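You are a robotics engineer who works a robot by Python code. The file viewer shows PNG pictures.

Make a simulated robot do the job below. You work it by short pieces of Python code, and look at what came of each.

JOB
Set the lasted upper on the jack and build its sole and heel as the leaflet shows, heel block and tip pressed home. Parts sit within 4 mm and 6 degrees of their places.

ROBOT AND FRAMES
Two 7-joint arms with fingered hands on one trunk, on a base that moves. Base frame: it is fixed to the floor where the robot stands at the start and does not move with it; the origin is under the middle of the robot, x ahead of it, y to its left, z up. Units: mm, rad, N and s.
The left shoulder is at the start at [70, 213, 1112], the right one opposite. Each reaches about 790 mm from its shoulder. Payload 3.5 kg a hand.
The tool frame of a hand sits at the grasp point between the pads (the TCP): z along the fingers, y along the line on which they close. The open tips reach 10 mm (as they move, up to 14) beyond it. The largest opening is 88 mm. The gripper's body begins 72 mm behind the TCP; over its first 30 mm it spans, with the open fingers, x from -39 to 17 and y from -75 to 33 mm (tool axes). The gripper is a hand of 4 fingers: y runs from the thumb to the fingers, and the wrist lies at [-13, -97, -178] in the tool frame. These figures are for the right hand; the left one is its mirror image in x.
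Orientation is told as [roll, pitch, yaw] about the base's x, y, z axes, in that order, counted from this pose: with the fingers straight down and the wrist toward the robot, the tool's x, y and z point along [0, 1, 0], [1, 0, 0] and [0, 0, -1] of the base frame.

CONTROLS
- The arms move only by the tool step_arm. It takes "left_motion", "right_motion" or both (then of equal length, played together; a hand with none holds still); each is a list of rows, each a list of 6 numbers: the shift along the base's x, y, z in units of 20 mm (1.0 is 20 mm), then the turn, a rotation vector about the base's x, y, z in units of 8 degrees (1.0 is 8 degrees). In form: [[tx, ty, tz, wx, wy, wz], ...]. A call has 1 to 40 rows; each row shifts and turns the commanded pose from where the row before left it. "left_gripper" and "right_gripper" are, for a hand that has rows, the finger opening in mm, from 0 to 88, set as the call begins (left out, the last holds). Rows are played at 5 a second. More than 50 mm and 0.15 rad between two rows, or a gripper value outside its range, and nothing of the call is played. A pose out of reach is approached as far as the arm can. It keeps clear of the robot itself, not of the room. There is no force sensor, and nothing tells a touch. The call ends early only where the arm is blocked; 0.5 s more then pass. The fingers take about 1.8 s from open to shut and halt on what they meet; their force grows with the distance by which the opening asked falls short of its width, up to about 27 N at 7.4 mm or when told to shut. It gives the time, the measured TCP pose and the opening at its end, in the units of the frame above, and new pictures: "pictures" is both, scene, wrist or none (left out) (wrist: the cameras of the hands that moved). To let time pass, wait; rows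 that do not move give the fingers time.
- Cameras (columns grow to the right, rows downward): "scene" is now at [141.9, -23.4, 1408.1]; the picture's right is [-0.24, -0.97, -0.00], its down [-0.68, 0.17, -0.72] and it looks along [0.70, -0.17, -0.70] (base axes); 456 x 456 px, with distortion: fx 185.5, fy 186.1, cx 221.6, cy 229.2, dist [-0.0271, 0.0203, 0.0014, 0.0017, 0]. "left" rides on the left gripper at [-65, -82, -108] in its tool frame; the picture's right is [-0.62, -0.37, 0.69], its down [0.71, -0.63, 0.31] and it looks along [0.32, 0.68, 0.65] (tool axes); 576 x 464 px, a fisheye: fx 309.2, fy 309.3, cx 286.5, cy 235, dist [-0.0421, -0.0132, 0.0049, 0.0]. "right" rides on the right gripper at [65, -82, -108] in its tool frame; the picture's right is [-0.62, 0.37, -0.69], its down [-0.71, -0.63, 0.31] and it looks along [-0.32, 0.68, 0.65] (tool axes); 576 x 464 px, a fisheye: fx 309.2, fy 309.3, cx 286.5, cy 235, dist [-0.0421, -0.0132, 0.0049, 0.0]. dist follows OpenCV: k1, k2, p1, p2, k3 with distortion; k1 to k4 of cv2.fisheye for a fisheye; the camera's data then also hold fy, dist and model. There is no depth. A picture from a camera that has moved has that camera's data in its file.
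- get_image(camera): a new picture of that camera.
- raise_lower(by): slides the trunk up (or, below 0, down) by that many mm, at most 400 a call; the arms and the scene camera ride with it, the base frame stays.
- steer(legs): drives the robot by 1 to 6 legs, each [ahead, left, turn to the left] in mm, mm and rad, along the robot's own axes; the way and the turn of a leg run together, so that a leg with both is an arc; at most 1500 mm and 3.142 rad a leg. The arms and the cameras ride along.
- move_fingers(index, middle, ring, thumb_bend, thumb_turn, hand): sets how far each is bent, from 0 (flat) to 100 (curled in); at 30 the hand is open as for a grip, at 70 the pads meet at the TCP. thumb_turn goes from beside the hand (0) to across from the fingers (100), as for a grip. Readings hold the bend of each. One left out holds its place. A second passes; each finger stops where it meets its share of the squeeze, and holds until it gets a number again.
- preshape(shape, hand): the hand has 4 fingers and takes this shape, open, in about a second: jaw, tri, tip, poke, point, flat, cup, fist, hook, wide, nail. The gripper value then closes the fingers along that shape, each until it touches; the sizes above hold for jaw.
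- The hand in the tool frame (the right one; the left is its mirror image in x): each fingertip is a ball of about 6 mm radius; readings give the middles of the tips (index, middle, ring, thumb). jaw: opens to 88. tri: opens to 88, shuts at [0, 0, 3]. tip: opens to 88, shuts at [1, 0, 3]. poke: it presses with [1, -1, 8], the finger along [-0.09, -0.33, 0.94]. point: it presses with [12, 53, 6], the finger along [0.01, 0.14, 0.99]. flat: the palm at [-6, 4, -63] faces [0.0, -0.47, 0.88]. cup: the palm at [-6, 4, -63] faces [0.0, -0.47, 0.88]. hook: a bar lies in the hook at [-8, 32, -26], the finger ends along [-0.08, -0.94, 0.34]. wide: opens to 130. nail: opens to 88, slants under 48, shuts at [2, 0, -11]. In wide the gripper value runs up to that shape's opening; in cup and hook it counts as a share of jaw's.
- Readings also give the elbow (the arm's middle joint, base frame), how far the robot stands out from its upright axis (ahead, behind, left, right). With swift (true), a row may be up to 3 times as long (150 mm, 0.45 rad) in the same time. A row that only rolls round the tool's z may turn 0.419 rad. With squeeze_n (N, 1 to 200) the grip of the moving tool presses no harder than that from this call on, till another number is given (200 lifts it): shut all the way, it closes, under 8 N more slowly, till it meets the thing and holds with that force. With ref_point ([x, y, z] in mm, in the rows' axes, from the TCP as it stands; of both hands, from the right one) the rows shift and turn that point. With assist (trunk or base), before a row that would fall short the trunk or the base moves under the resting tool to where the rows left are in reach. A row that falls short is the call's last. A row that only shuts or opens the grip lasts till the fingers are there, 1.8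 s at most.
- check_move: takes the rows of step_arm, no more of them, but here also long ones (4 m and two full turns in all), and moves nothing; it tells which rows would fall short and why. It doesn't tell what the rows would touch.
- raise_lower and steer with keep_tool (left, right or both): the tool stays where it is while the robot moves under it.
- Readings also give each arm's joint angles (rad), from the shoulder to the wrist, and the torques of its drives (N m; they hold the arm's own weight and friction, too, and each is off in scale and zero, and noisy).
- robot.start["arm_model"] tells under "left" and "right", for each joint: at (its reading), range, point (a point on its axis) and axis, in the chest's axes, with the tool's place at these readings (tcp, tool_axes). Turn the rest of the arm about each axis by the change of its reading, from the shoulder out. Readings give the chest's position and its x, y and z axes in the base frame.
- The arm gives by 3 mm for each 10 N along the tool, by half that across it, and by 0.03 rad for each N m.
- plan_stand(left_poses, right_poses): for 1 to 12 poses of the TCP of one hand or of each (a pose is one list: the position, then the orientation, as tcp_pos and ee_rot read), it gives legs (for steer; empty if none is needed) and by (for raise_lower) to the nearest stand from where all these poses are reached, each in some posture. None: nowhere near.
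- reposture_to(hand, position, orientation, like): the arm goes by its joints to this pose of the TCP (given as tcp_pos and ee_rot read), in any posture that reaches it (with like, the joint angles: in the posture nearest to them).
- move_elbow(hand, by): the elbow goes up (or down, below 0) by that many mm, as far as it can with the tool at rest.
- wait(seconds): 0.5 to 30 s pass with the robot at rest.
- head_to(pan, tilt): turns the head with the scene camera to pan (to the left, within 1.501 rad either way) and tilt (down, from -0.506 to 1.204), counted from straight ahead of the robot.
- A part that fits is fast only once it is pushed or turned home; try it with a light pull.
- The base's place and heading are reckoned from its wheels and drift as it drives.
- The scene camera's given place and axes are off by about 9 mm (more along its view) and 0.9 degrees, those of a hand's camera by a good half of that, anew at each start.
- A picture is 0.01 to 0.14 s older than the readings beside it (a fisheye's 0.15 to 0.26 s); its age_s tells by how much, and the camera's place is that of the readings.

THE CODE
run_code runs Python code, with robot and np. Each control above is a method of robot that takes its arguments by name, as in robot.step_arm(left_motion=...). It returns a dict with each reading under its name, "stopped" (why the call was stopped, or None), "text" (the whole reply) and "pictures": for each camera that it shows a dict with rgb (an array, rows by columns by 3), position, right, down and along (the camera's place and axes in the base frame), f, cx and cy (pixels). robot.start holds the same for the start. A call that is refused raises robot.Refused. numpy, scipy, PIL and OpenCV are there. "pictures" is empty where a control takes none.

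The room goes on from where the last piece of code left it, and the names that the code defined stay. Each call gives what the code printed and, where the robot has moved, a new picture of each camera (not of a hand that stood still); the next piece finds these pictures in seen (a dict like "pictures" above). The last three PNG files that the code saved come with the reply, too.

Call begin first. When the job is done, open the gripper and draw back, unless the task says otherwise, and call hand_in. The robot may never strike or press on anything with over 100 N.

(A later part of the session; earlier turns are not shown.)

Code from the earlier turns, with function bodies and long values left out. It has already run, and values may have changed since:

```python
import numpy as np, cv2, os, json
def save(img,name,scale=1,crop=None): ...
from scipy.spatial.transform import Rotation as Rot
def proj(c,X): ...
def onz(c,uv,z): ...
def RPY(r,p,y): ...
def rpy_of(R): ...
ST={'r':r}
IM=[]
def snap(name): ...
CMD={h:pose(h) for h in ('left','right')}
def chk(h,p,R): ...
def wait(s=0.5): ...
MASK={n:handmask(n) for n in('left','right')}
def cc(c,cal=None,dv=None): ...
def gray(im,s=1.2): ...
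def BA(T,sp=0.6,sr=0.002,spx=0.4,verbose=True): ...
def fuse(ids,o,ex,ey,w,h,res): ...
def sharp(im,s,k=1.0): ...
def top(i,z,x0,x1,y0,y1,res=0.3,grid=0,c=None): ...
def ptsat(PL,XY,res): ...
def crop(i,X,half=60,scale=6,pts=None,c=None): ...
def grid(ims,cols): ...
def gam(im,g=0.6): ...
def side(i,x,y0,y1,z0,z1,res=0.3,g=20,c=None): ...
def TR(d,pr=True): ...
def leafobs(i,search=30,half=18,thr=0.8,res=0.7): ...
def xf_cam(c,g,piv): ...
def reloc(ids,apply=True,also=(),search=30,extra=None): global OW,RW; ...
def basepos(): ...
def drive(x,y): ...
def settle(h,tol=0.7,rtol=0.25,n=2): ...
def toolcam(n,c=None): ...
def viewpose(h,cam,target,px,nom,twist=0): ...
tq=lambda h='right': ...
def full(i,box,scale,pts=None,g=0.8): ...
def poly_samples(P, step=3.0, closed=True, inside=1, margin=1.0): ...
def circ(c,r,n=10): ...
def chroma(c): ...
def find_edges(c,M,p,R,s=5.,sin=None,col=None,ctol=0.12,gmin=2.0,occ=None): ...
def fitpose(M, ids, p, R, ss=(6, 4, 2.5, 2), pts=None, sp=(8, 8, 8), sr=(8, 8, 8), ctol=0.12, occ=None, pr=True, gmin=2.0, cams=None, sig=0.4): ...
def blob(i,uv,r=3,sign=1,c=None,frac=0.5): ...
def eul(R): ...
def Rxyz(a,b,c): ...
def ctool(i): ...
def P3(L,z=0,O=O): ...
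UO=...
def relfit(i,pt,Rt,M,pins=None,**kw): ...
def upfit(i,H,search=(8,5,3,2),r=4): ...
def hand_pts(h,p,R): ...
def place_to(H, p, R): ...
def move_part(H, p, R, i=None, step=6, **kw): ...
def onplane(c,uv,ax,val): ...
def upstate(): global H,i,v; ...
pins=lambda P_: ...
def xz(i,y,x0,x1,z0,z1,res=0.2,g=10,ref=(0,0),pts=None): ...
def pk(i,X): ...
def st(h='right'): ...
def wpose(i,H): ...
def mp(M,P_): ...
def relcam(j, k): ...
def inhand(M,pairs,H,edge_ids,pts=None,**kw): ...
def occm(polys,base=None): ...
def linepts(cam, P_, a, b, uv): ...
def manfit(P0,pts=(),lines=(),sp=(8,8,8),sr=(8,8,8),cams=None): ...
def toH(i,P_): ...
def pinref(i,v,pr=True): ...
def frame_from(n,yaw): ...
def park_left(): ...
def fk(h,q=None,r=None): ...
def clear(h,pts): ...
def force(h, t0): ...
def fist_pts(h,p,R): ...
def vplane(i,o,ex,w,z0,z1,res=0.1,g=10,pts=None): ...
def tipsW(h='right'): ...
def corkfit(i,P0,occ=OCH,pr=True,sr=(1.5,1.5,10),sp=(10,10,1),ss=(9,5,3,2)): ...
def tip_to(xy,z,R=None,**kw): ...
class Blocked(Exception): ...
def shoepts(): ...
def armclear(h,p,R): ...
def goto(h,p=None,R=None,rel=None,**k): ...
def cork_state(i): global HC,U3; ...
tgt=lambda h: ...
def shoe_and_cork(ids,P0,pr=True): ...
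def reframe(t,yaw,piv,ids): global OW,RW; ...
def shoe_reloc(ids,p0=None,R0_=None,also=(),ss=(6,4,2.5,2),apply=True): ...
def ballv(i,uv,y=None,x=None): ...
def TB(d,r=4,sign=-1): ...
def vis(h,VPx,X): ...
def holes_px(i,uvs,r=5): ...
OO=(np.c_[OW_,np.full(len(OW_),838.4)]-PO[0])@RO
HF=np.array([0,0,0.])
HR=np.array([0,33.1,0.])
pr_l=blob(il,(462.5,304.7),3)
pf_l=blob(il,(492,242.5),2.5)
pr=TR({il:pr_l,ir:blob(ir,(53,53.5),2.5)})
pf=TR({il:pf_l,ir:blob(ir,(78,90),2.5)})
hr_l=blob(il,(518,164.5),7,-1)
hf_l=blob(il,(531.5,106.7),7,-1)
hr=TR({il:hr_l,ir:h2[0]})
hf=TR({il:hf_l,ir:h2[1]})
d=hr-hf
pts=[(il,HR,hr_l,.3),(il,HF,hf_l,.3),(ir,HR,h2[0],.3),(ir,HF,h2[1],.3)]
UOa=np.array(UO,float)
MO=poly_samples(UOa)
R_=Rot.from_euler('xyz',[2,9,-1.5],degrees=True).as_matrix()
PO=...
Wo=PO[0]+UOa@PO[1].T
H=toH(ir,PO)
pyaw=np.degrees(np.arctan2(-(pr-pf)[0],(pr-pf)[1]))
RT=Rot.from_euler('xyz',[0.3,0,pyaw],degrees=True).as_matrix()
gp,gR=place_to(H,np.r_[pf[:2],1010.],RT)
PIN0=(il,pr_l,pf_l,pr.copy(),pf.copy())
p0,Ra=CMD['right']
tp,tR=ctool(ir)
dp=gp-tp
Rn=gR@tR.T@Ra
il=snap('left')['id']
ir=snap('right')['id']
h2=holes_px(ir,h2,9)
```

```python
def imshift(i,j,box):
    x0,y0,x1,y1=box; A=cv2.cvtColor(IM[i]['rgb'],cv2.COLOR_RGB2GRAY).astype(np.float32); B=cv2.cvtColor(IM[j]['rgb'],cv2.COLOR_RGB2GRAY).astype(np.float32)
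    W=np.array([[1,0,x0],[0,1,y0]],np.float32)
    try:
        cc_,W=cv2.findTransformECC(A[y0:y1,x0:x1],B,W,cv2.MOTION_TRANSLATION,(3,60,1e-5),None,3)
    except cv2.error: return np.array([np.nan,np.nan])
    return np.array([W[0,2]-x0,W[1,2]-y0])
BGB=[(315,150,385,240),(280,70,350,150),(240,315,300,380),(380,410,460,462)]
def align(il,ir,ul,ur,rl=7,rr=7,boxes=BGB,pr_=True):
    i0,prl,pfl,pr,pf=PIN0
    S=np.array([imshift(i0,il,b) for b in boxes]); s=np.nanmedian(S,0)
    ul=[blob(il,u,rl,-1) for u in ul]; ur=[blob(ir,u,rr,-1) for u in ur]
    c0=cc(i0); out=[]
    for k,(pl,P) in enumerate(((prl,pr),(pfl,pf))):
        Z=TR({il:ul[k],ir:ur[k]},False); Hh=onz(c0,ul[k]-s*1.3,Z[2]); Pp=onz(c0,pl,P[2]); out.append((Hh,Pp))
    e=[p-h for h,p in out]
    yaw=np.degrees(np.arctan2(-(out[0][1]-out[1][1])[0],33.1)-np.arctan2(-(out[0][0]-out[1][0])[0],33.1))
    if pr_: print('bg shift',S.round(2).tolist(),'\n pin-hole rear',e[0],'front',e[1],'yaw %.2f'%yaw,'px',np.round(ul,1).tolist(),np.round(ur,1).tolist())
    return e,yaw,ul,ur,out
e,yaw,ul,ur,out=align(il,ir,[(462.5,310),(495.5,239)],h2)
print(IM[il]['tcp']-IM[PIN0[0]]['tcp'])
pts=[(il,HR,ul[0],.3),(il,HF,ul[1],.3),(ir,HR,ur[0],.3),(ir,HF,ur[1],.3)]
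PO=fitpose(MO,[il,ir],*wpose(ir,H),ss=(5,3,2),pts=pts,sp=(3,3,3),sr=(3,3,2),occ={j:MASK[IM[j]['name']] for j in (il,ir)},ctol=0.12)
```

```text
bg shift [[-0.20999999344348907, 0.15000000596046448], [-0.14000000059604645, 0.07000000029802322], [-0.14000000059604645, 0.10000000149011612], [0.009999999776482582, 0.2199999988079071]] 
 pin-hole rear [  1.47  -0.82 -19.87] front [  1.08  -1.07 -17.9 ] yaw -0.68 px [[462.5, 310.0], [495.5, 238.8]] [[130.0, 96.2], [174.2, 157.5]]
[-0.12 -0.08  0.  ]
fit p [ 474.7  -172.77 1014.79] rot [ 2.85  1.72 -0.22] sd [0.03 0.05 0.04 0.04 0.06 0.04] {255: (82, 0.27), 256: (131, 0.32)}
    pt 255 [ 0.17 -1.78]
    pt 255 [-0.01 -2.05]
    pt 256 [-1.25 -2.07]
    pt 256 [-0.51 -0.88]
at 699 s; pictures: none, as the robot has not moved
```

```python
def nudge(piv,dp,drot,step=3,hold=1,**kw):
    # turn the commanded pose about piv (deg about W axes) and shift it
    p0,Ra=CMD['right']; Q=Rot.from_rotvec(np.radians(drot)).as_matrix(); piv=np.array(piv,float)
    return goto('right',Q@(p0-piv)+piv+np.array(dp,float),Q@Ra,step=step,rstep=1.2,hold=hold,**kw)
mid=(out[0][0]+out[1][0])/2; em=(e[0]+e[1])/2
nudge(mid,[em[0],em[1],1005.5-mid[2]],[-2.8,-1.2,-0.7]); wait(0.5)
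il=snap('left')['id']; ir=snap('right')['id']
e,yaw,ul,ur,out=align(il,ir,[PIN0[1],PIN0[2]],ur,rl=9,rr=9)
save(grid([gam(full(il,(440,220,520,330),7,pts=[pr,pf]),.6),full(ir,(20,40,260,260),3.5)],2),'a.png')
```

```text
right at [ 474.16 -252.55 1005.7 ] rpy [ -6.42 -10.49  -0.63] err [ 1.86 -0.28 -0.05] [-0.08  0.    0.4 ] gap 69.8 t 700.2
bg shift [[-0.1599999964237213, 0.05000000074505806], [-0.10999999940395355, -0.0], [-0.07999999821186066, -0.019999999552965164], [0.03999999910593033, 0.12999999523162842]] 
 pin-hole rear [  0.18   0.42 -10.19] front [ 0.07 -0.01 -9.82] yaw -0.18 px [[462.1, 304.8], [493.3, 238.6]] [[130.5, 95.9], [174.6, 157.2]]
at 701 s; pictures: scene, right, a.png
```

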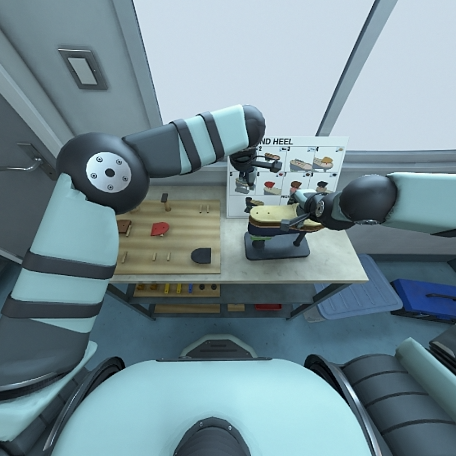

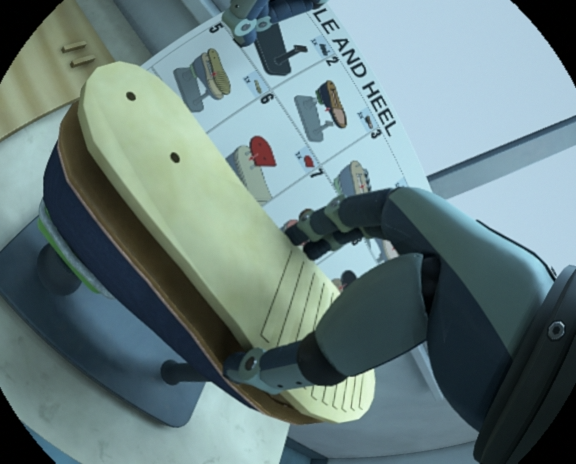

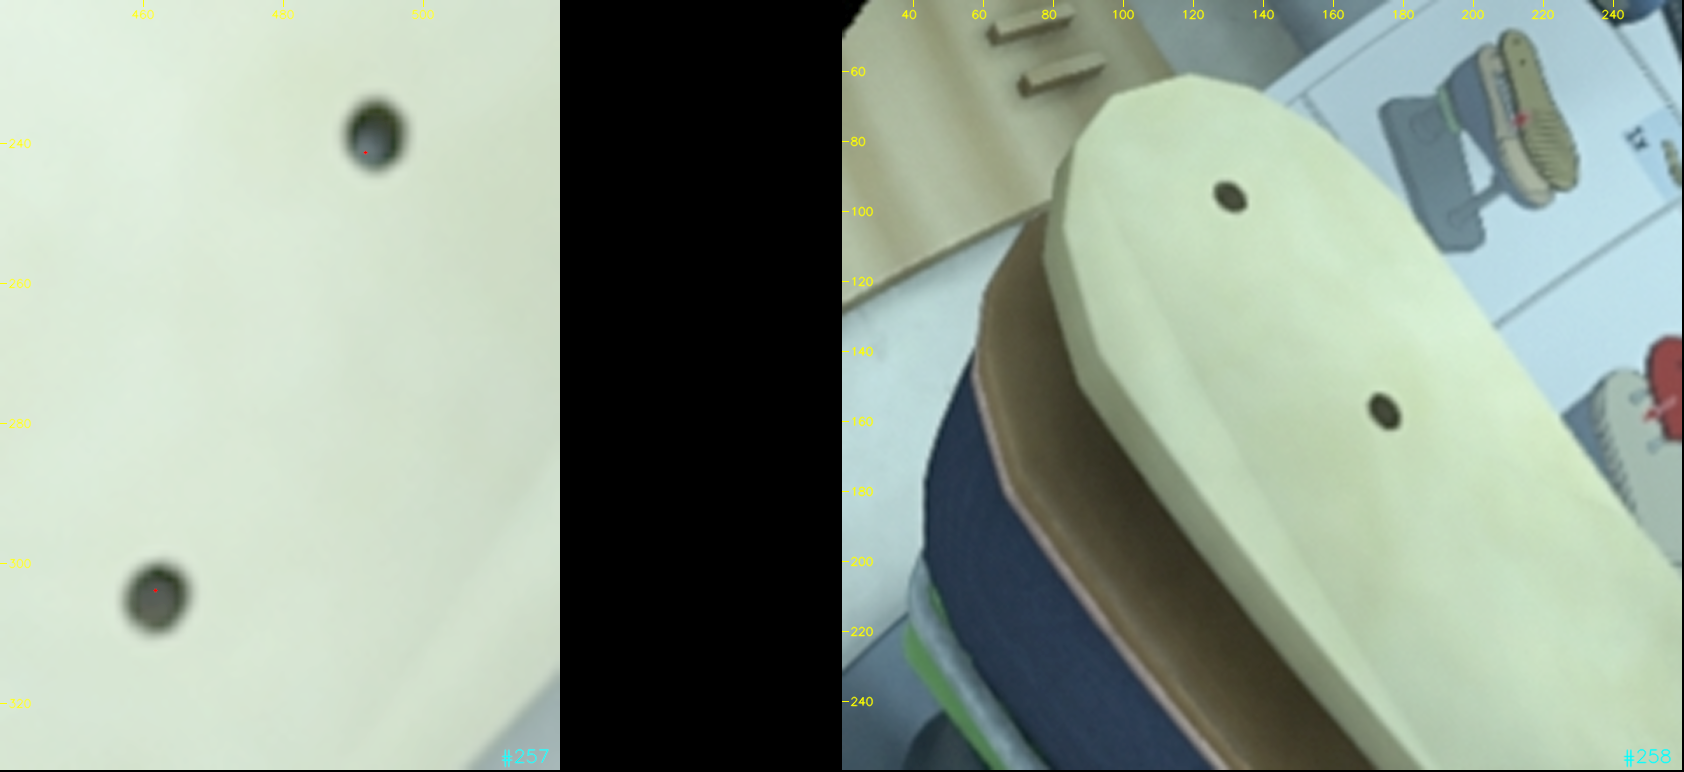

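```python
t0=tq('right'); ims=[]
for dz in (-4,-5):
    em=(e[0]+e[1])/2
    goto('right',rel=[np.clip(em[0],-.7,.7)*0.7,np.clip(em[1],-.7,.7)*0.7,dz],step=2,hold=1); wait(0.5); print(force('right',t0))
    il=snap('left')['id']; ir=snap('right')['id']
    e,yaw,ul,ur,out=align(il,ir,[PIN0[1],PIN0[2]],ur,rl=9,rr=9)
    ims+=[gam(full(il,(440,220,520,330),5),.6),full(ir,(40,40,300,400),1.53)]
    if max(np.abs(e[0][:2]).max(),np.abs(e[1][:2]).max())>1.2: break
save(grid(ims,4),'a.png')
```

```text
right at [ 474.22 -252.76 1002.2 ] rpy [ -6.3  -10.49  -0.8 ] err [ 1.84 -0.63  0.45] [0.03 0.   0.25] gap 61.2 t 702.0
[ 0.35 -0.12  0.99]
bg shift [[-0.23000000417232513, 0.009999999776482582], [-0.1899999976158142, -0.07000000029802322], [-0.1899999976158142, -0.09000000357627869], [-0.019999999552965164, -0.11999999731779099]] 
 pin-hole rear [1.74 0.05 3.58] front [ 4.67  0.33 -7.55] yaw 5.04 px [[464.8, 305.5], [501.2, 242.7]] [[110.8, 102.5], [173.7, 157.8]]
at 703 s; pictures: scene, right, a.png
```

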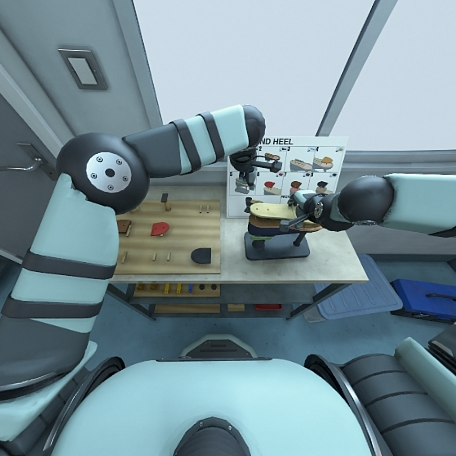

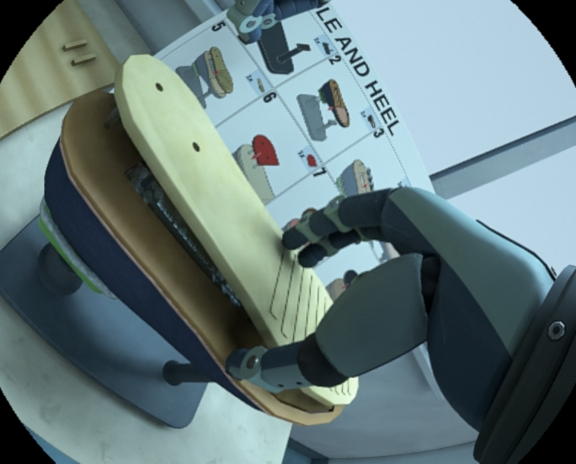

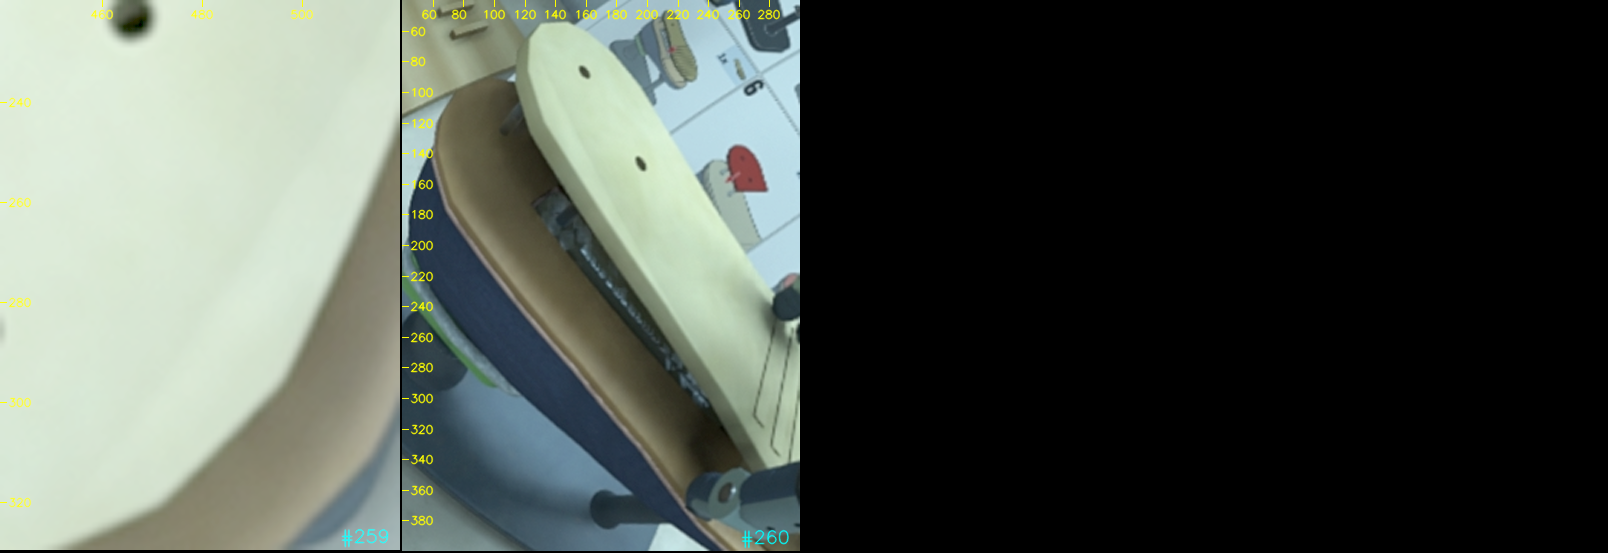

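```python
print(ST['r']['right_fingertips'],ST['r']['right_bend']); print(tipsW())
isn=snap('scene')['id']
save(grid([full(il,(330,0,576,400),2.2),full(ir,(30,30,400,450),2.1)],2),'a.png')
save(full(isn,(235,185,345,250),10),'b.png')
```

```text
[[7.7, 35.3, 3.8], [-7.0, 35.4, 4.1], [-20.8, -6.3, -47.5], [0.0, -38.1, 3.3]] [42.0, 42.0, 95.0, 42.0, 99.0]
[[ 509.67 -245.93 1003.99]
 [ 509.35 -260.57 1005.33]
 [ 458.73 -267.91 1049.78]
 [ 437.14 -252.65  992.12]]
at 703 s; pictures: a.png, b.png
```

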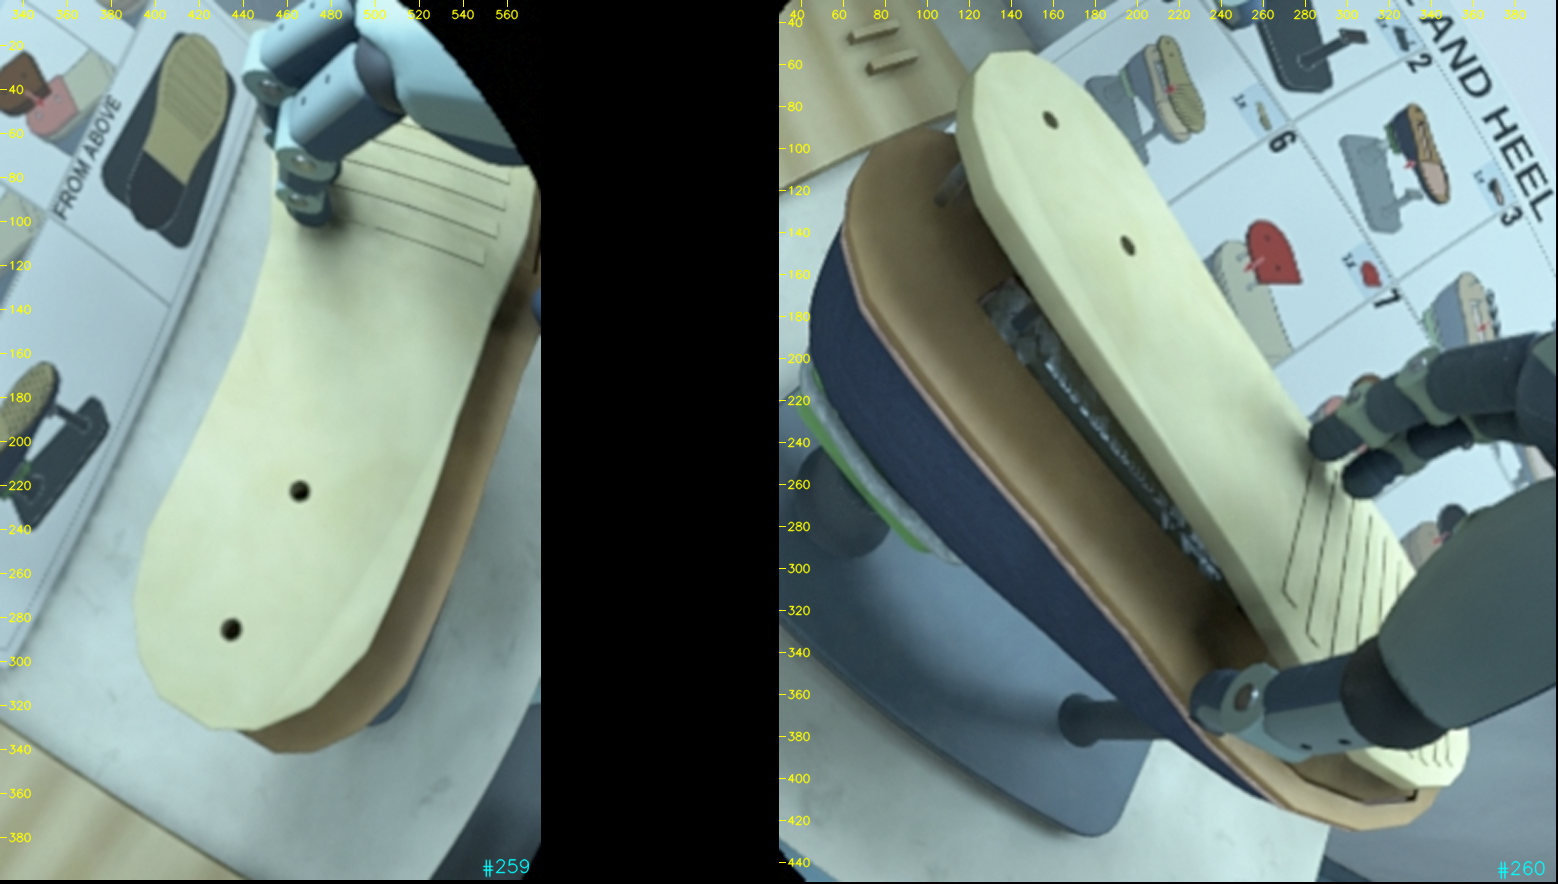

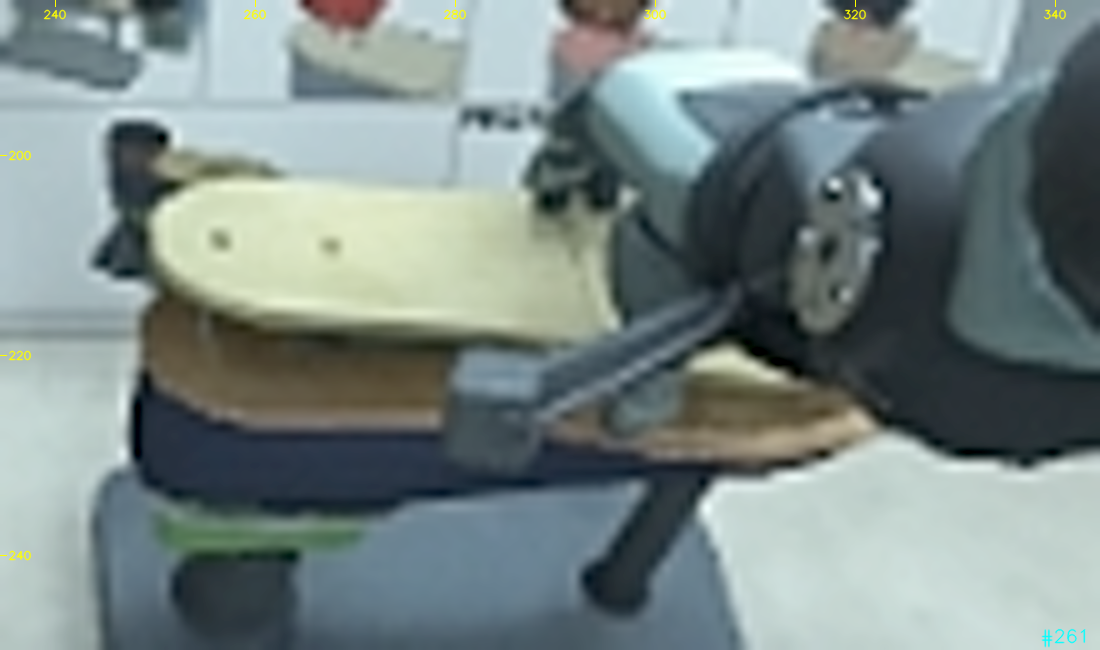

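```python
ul=[blob(il,(434.5,286),7,-1),blob(il,(465.5,222.5),7,-1)]; ur=[blob(ir,(159,86.5),6,-1),blob(ir,(196,146),6,-1)]
hr=TR({il:ul[0],ir:ur[0]}); hf=TR({il:ul[1],ir:ur[1]}); d=hr-hf
R_=Rot.from_euler('xyz',[np.degrees(np.arcsin(d[2]/33)),15,np.degrees(np.arctan2(-d[0],d[1]))],degrees=True).as_matrix()
pts=[(il,HR,ul[0],.3),(il,HF,ul[1],.3),(ir,HR,ur[0],.3),(ir,HF,ur[1],.3)]
PO=fitpose(MO,[il,ir],hf,R_,ss=(8,5,3,2),pts=pts,sp=(2,2,2),sr=(3,8,2),occ={j:MASK[IM[j]['name']] for j in (il,ir)},ctol=0.12)
Wo=PO[0]+UOa@PO[1].T
save(grid([full(il,(330,0,576,400),2.2,pts=Wo),full(ir,(30,30,400,450),2.1,pts=Wo)],2),'a.png')
print(np.round(Wo,1).tolist())
for P in (pr,pf): print('pin in sole frame',(P-PO[0])@PO[1])
print('COM',PO[0]+PO[1]@[0,-80,-2.5]); print('tips in sole frame',(tipsW()-PO[0])@PO[1])
```

```text
[ 492.37 -142.11 1003.63] [0.8, 0.8]
[ 491.4  -175.38 1001.15] [0.9, 0.9]
fit p [ 491.3  -175.27 1001.25] rot [ 3.92  7.04 -1.44] sd [0.04 0.05 0.04 0.04 0.05 0.04] {259: (93, 0.59), 260: (138, 0.24)}
    pt 259 [ 0.3  -1.13]
    pt 259 [ 0.29 -0.61]
    pt 260 [-0.49 -0.11]
    pt 260 [-0.8  -0.78]
[[500.7, -122.5, 1003.9], [510.0, -128.2, 1002.4], [516.1, -137.4, 1001.0], [520.6, -152.5, 999.3], [518.9, -209.3, 995.4], [521.2, -238.3, 993.1], [527.7, -266.4, 990.2], [531.8, -296.4, 987.6], [528.2, -325.3, 985.9], [517.8, -354.0, 985.1], [510.0, -363.8, 985.4], [495.9, -370.9, 986.6], [482.0, -370.5, 988.3], [468.8, -362.7, 990.5], [461.7, -352.6, 992.1], [450.3, -323.3, 995.6], [445.8, -294.3, 998.2], [449.3, -264.4, 999.9], [457.2, -236.7, 1001.0], [461.3, -207.8, 1002.5], [463.2, -151.0, 1006.4], [469.0, -136.2, 1006.8], [475.7, -127.4, 1006.6], [485.3, -122.1, 1005.8]]
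pin in sole frame [-15.08  34.3   -9.27]
pin in sole frame [-15.     1.21  -6.44]
COM [ 488.32 -254.86  993.34]
tips in sole frame [[ 19.65 -69.65   9.98]
 [ 19.54 -84.17  12.31]
 [-35.95 -90.16  50.75]
 [-50.69 -79.59 -10.04]]
at 703 s; pictures: a.png
```

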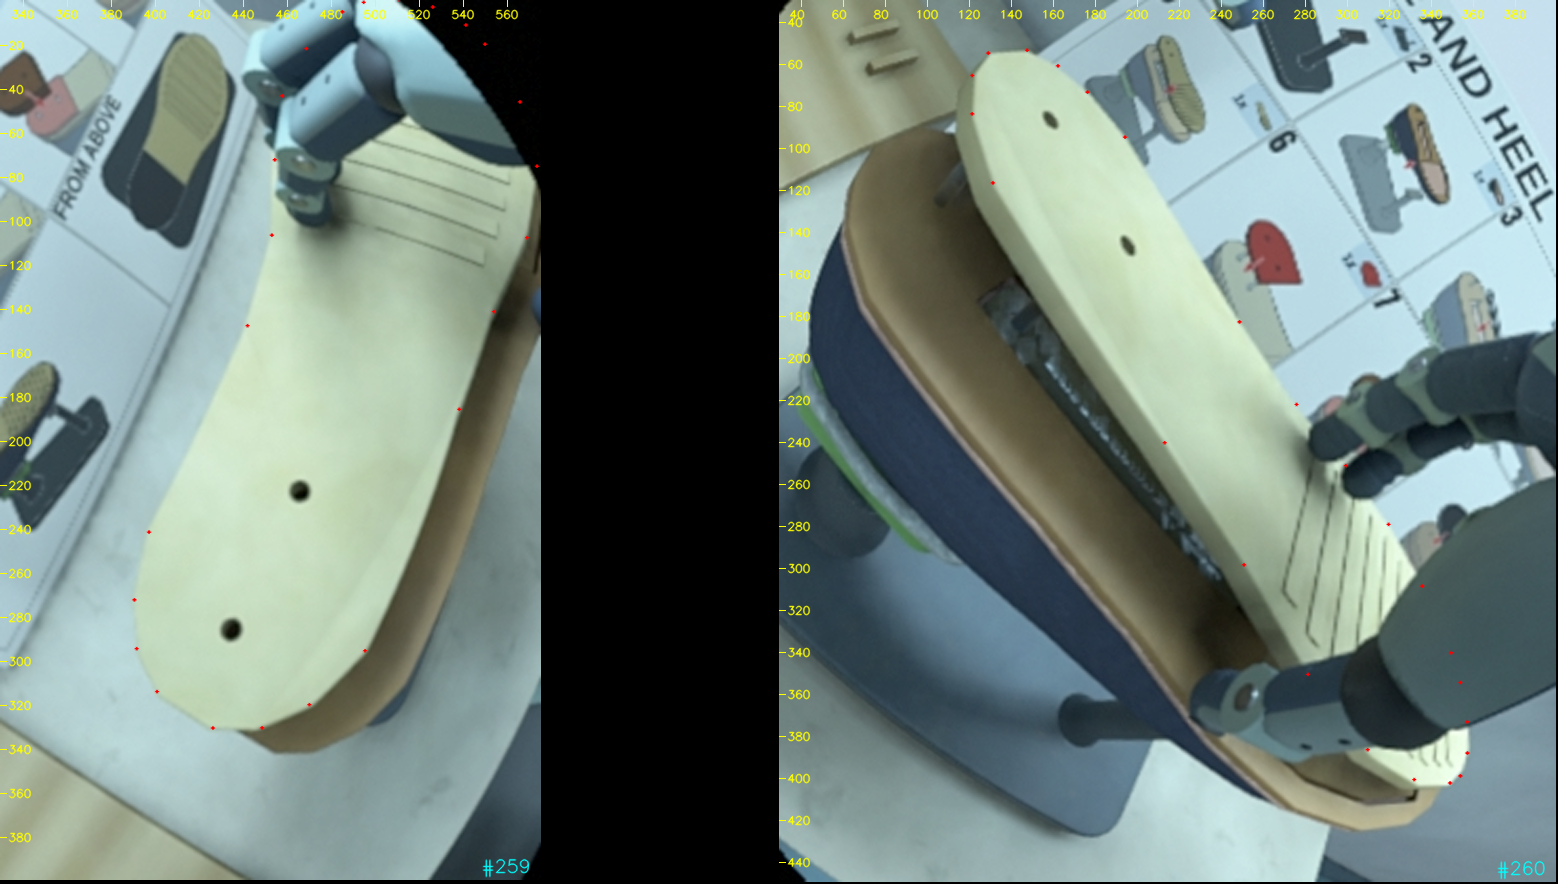

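```python
PO0=PO
goto('right',grip=88,hold=6)
print(tipsW())
Rp=RPY(3,0,-1.5)
# far edge under the two fingers
fe=PO[0]+PO[1]@np.array([36.3,-78,0]); print('far edge',fe)
FO=np.array([[6.9,49,3],[-7.6,50,3]]).mean(0)
tgt_=np.array([fe[0]+6+5,fe[1],1004.])-Rp@FO
print(tgt_,'thumb',tgt_+Rp@[0,-50,1.5])
goto('right',tgt_,Rp,step=3,rstep=2,hold=1); wait(0.5)
T_=tipsW(); print(T_)
il=snap('left')['id']; ir=snap('right')['id']
Wo=PO[0]+UOa@PO[1].T
save(grid([full(il,(330,0,576,400),2.2,pts=Wo),full(ir,(30,30,400,450),2.1,pts=Wo)],2),'a.png')
```

```text
right at [ 474.03 -252.73 1002.3 ] rpy [ -6.36 -10.31  -0.75] err [ 1.64 -0.6   0.55] [-0.02  0.17  0.29] gap 83.2 t 708.9
[[ 522.27 -245.13 1008.08]
 [ 523.36 -260.48 1008.83]
 [ 458.76 -267.94 1049.88]
 [ 424.87 -252.23  992.04]]
far edge [ 524.7  -253.96  991.51]
[ 486.23 -252.47 1007.01] thumb [ 436.24 -251.08 1005.52]
right at [ 486.03 -251.98 1008.5 ] rpy [ 3.09  0.   -1.09] err [-0.19  0.48  1.49] [ 0.09 -0.    0.41] gap 83.2 t 710.8
[[ 534.79 -244.34 1007.06]
 [ 535.9  -259.58 1005.04]
 [ 479.39 -275.23 1054.8 ]
 [ 436.04 -250.99 1007.1 ]]
at 711 s; pictures: scene, right, a.png
```

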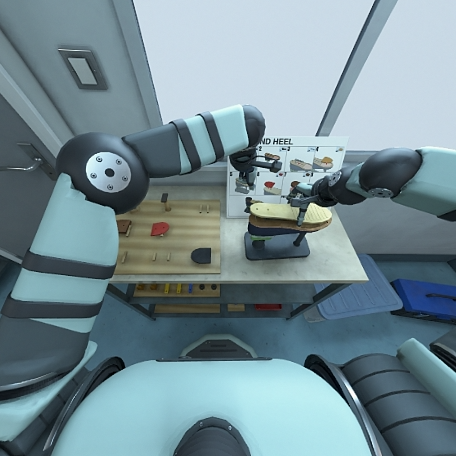

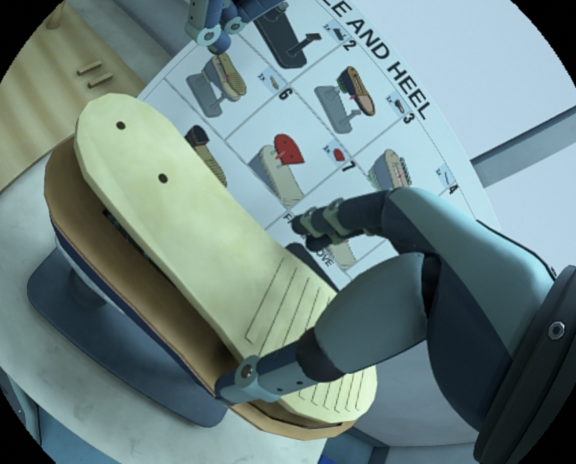

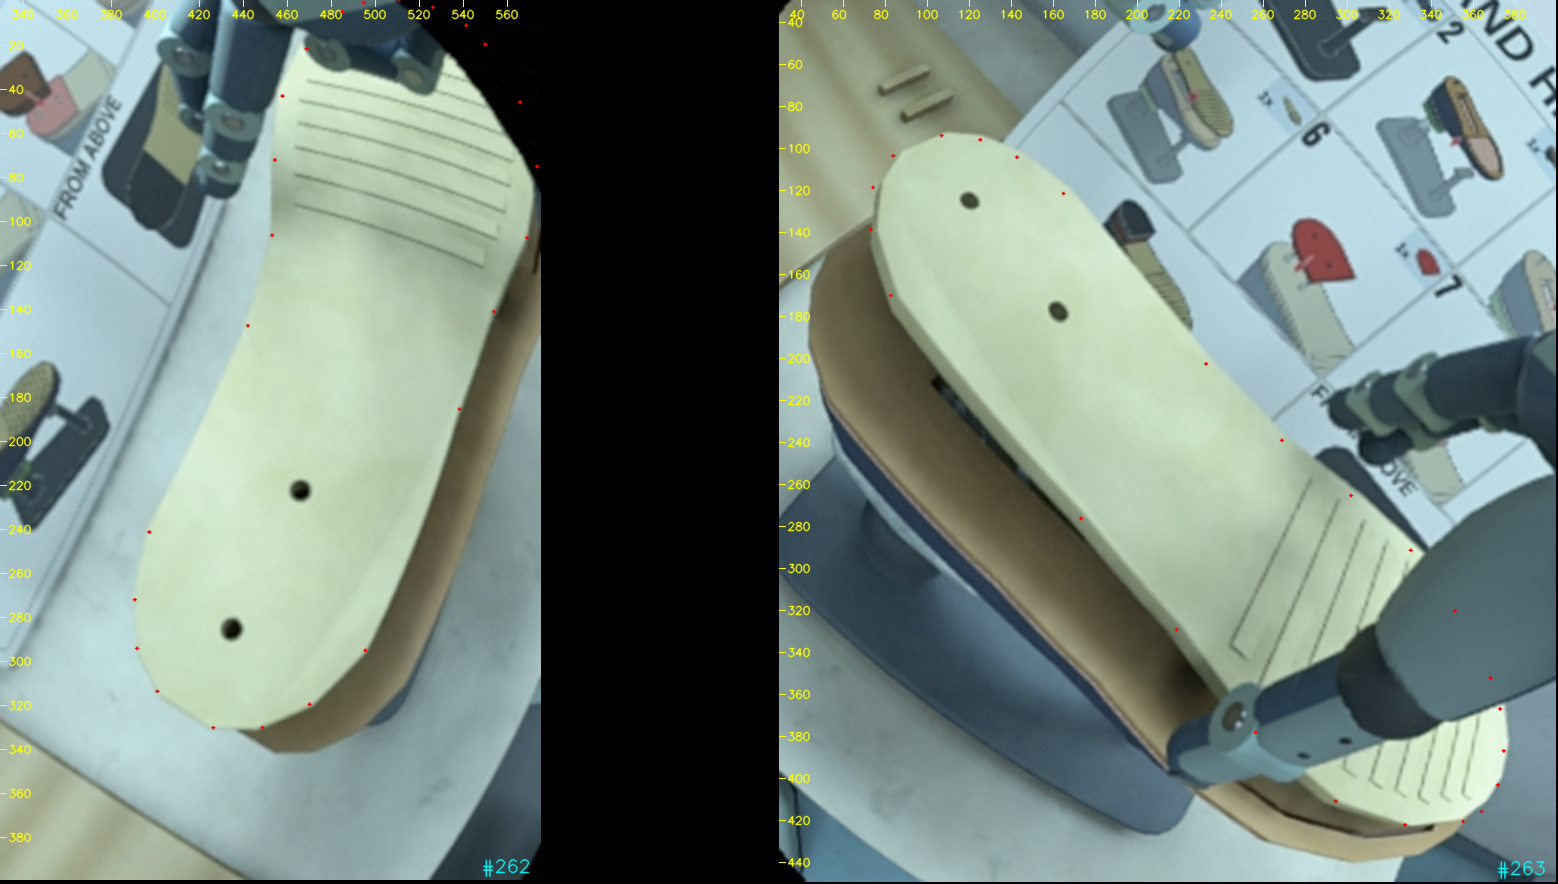

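```python
def sole_state(ul,ur,P0,show_=True,rl=9,rr=9):
    il=snap('left')['id']; ir=snap('right')['id']
    ul=[blob(il,u,rl,-1) for u in ul]; ur=[blob(ir,u,rr,-1) for u in ur]
    pts=[(il,HR,ul[0],.15),(il,HF,ul[1],.15),(ir,HR,ur[0],.4),(ir,HF,ur[1],.4)]
    hf=TR({il:ul[1],ir:ur[1]},False)
    P=fitpose(MO,[il,ir],hf,P0[1],ss=(6,4,2.5,2),pts=pts,sp=(2,2,2),sr=(2,4,3),occ={j:MASK[IM[j]['name']] for j in (il,ir)},ctol=0.12,pr=False)
    i0,prl,pfl,pr,pf=PIN0; s=np.nanmedian([imshift(i0,il,b) for b in BGB[:3]],0); c0=cc(i0); e=[]
    for k,(pl,Pn,X) in enumerate(((prl,pr,HR),(pfl,pf,HF))):
        Hh=onz(c0,ul[k]-1.3*s,(P[0]+P[1]@X)[2])+P[1]@[0,0,-6]; e.append(onz(c0,pl,Pn[2])-Hh)
    print('sole',P[0],eul(P[1]),'pin - hole underside: rear',e[0],'front',e[1],'bg',s.round(1))
    return P,e,ul,ur,il,ir
def holes_pred(P,h,dp=(0,0,0)):
    c=cc(snap(h)['id']); return [proj(c,P[0]+dp+P[1]@X) for X in (HR,HF)]
t0=tq('right')
nudge(T_[:2].mean(0),[0,0,-15.5],[0,3,0],step=3); print(tipsW(),force('right',t0))
goto('right',rel=[-9,0.5,0],step=1.5,hold=1); wait(0.5); print(force('right',t0))
il=snap('left')['id']; ir=snap('right')['id']
Wo=PO[0]+UOa@PO[1].T
save(grid([full(il,(330,0,576,400),2.2,pts=Wo),full(ir,(30,30,400,450),2.1,pts=Wo)],2),'a.png')
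```

```text
right at [ 487.15 -252.58  995.2 ] rpy [ 3.09  2.86 -1.55] err [ 0.8  -0.12  1.12] [ 0.17 -0.14 -0.05] gap 83.2 t 712.6
[[ 535.62 -245.3   991.24]
 [ 536.51 -260.54  989.15]
 [ 482.54 -275.8  1041.77]
 [ 436.96 -251.16  996.41]] [ 0.83 -0.01 -0.68]
right at [ 477.92 -252.5   994.6 ] rpy [ 3.09  2.86 -1.55] err [ 0.58 -0.53  0.52] [ 0.17 -0.14 -0.05] gap 82.4 t 714.6
[ 1.95  0.14 -1.34]
at 715 s; pictures: scene, right, a.png
```

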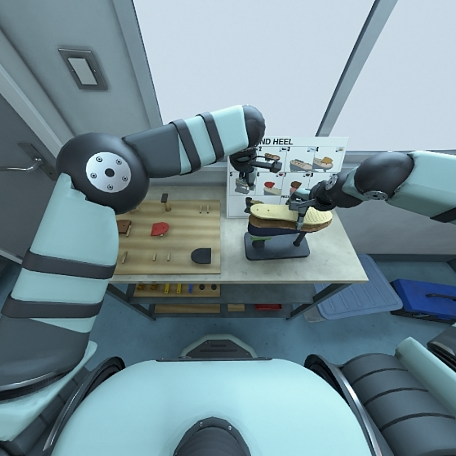

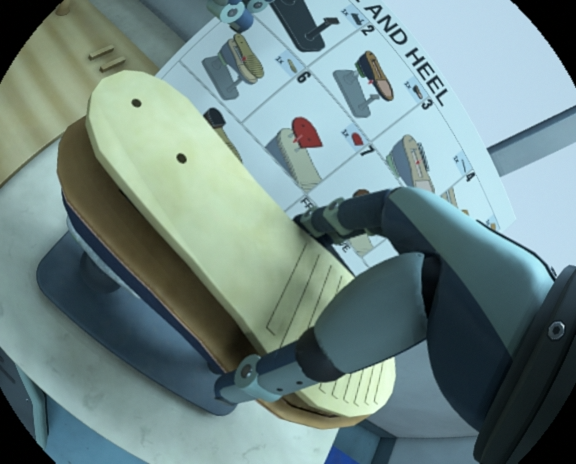

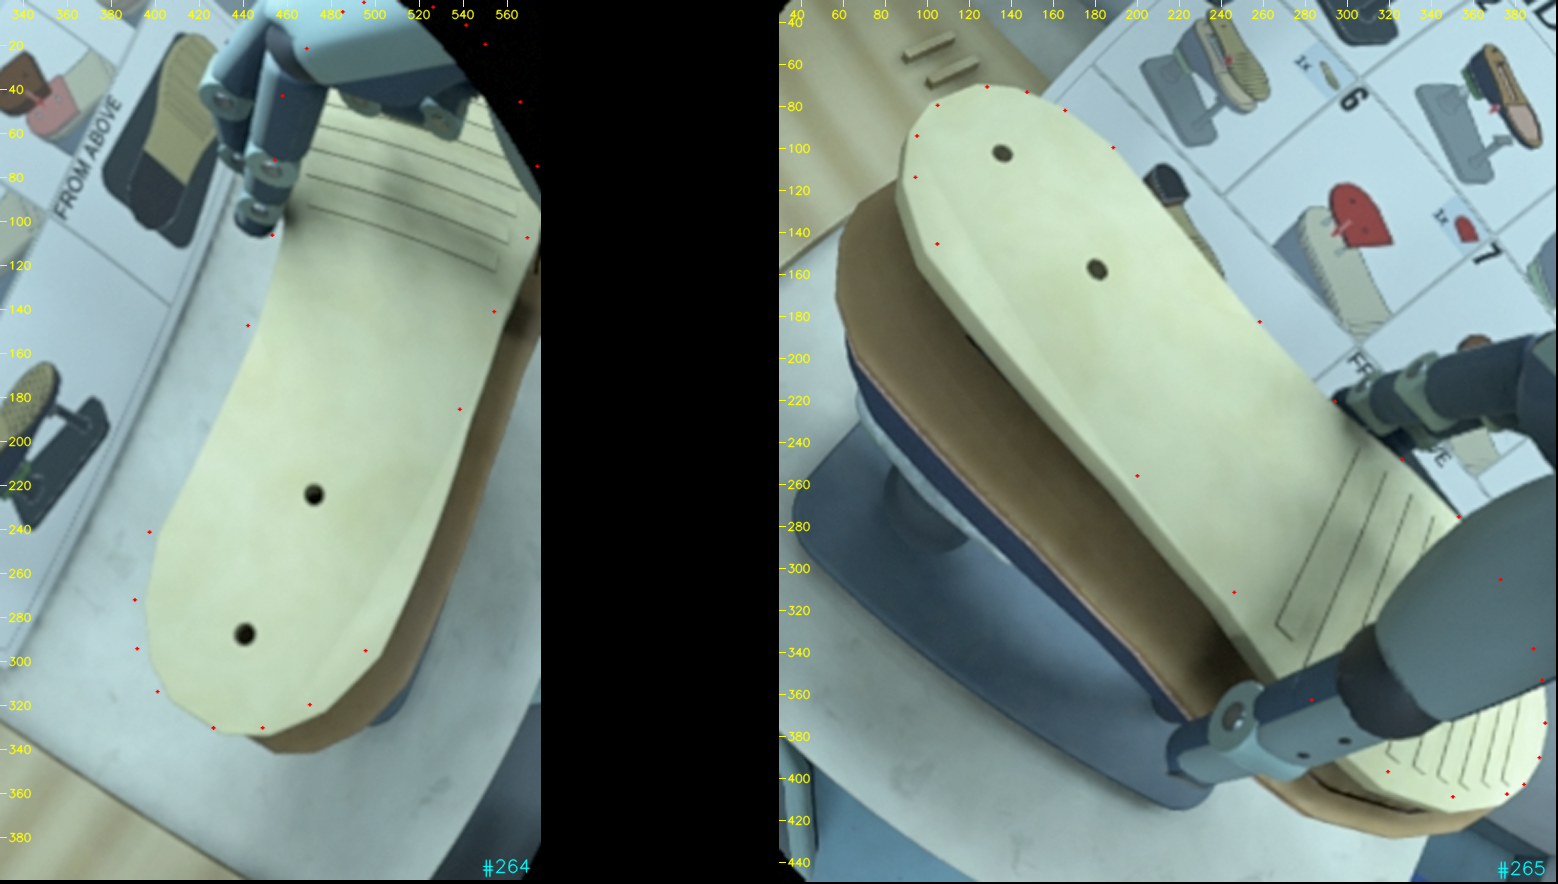

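```python
PO,e,ul,ur,il,ir=sole_state([(441,287.5),(472.5,224.5)],[(136,102.5),(181,158)],PO)
goto('right',rel=[-6,1.5,2],step=1.5,hold=1); wait(0.5); print(force('right',t0))
PO,e,ul,ur,il,ir=sole_state([u+[11,5] for u in ul],ur,PO)
Wo=PO[0]+UOa@PO[1].T
save(grid([full(il,(330,0,576,400),2.2,pts=np.vstack([Wo,[pr,pf]])),full(ir,(30,30,400,450),2.1,pts=Wo)],2),'a.png')
```

```text
sole [ 487.98 -175.2  1003.09] [ 4.24  4.97 -1.71] pin - hole underside: rear [-12.3    1.98  -3.32] front [-11.82   1.65  -0.35] bg [-0. -0.]
right at [ 471.84 -250.11  996.4 ] rpy [ 3.09  2.75 -1.49] err [0.5  0.35 0.32] [ 0.17 -0.25  0.  ] gap 83.4 t 716.4
[ 1.14 -0.1   0.06]
sole [ 481.34 -175.41 1004.21] [ 4.78  0.52 -2.27] pin - hole underside: rear [-6.25  2.09 -4.74] front [-5.6   1.73 -1.44] bg [-0.  0.]
at 717 s; pictures: scene, right, a.png
```

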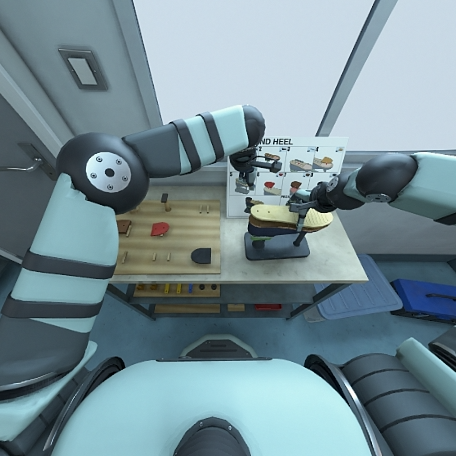

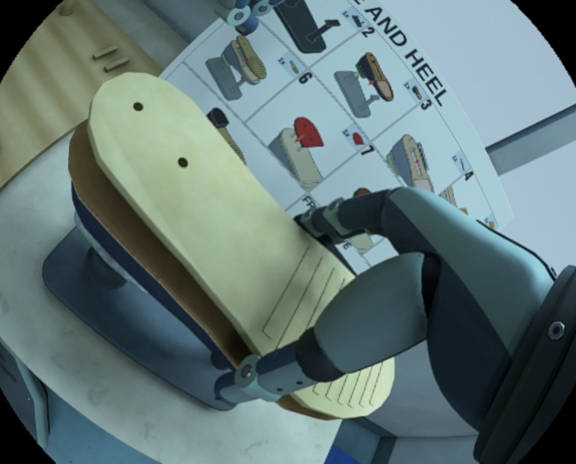

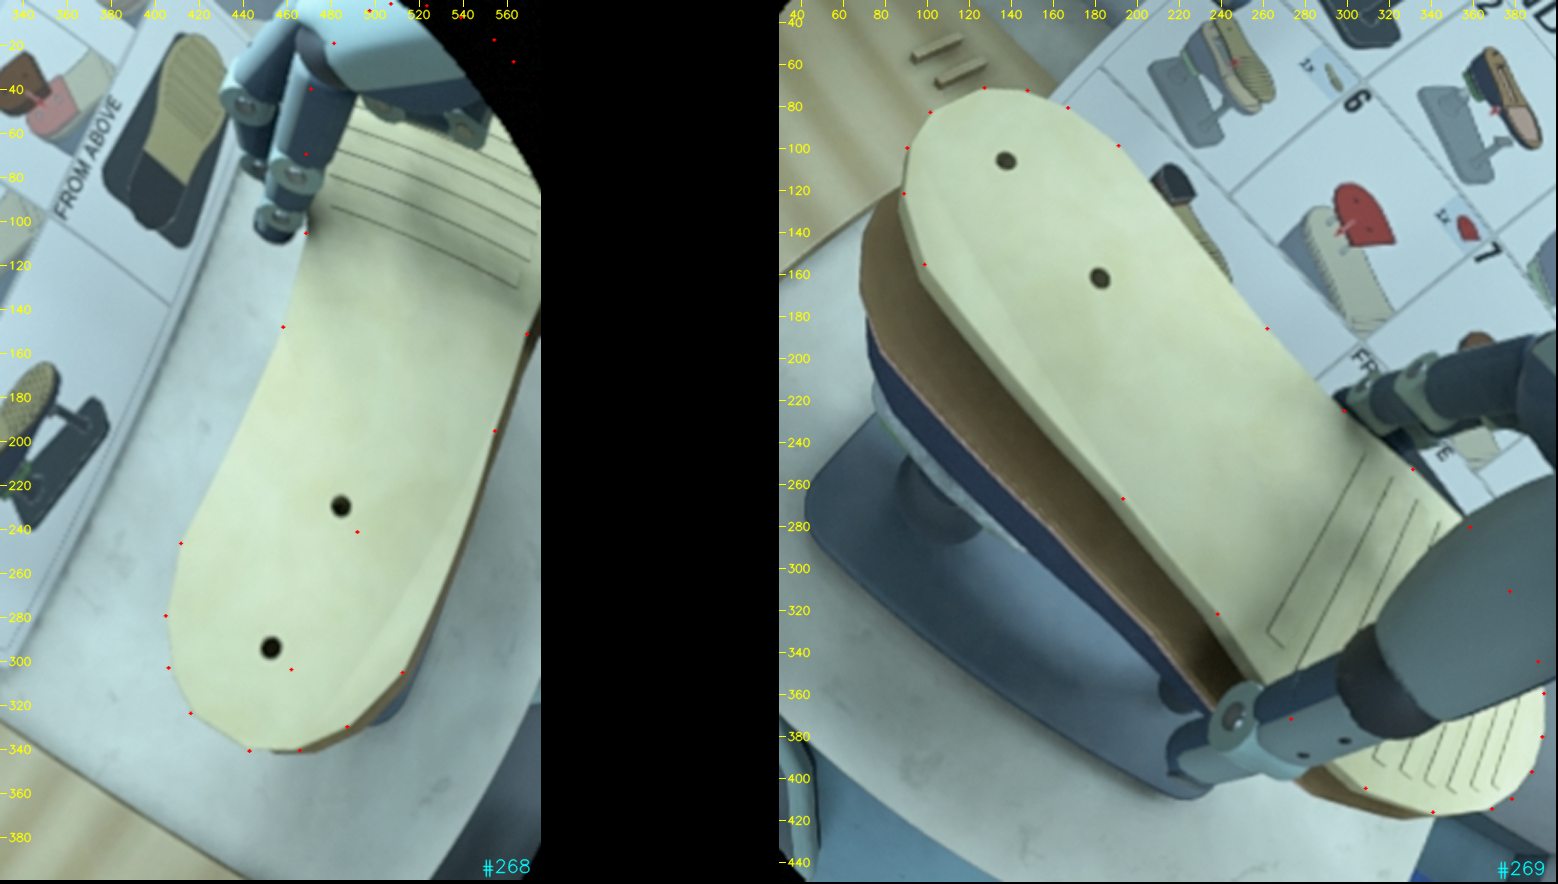

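```python
goto('right',rel=[0,10,1.5],step=3,hold=0,quiet=True)
goto('right',rel=[-5.5,2,0],step=1.5,hold=1); wait(0.5)
PO,e,ul,ur,il,ir=sole_state([u+[5,2] for u in ul],holes_pred(PO,'right',(-3,0,0)),PO)
Wo=PO[0]+UOa@PO[1].T
save(grid([full(il,(330,0,576,400),2.2,pts=np.vstack([Wo,[pr,pf]])),full(ir,(30,30,400,450),2.1,pts=Wo)],2),'a.png')
```

```text
right at [ 466.69 -238.35  999.  ] rpy [ 3.09  2.75 -1.55] err [0.85 0.12 1.42] [ 0.17 -0.25 -0.05] gap 88.2 t 719.2
sole [ 478.83 -175.09 1004.36] [ 4.76  1.36 -1.63] pin - hole underside: rear [-3.36  1.8  -4.88] front [-3.03  1.41 -1.59] bg [-0.  0.]
at 720 s; pictures: scene, right, a.png
```

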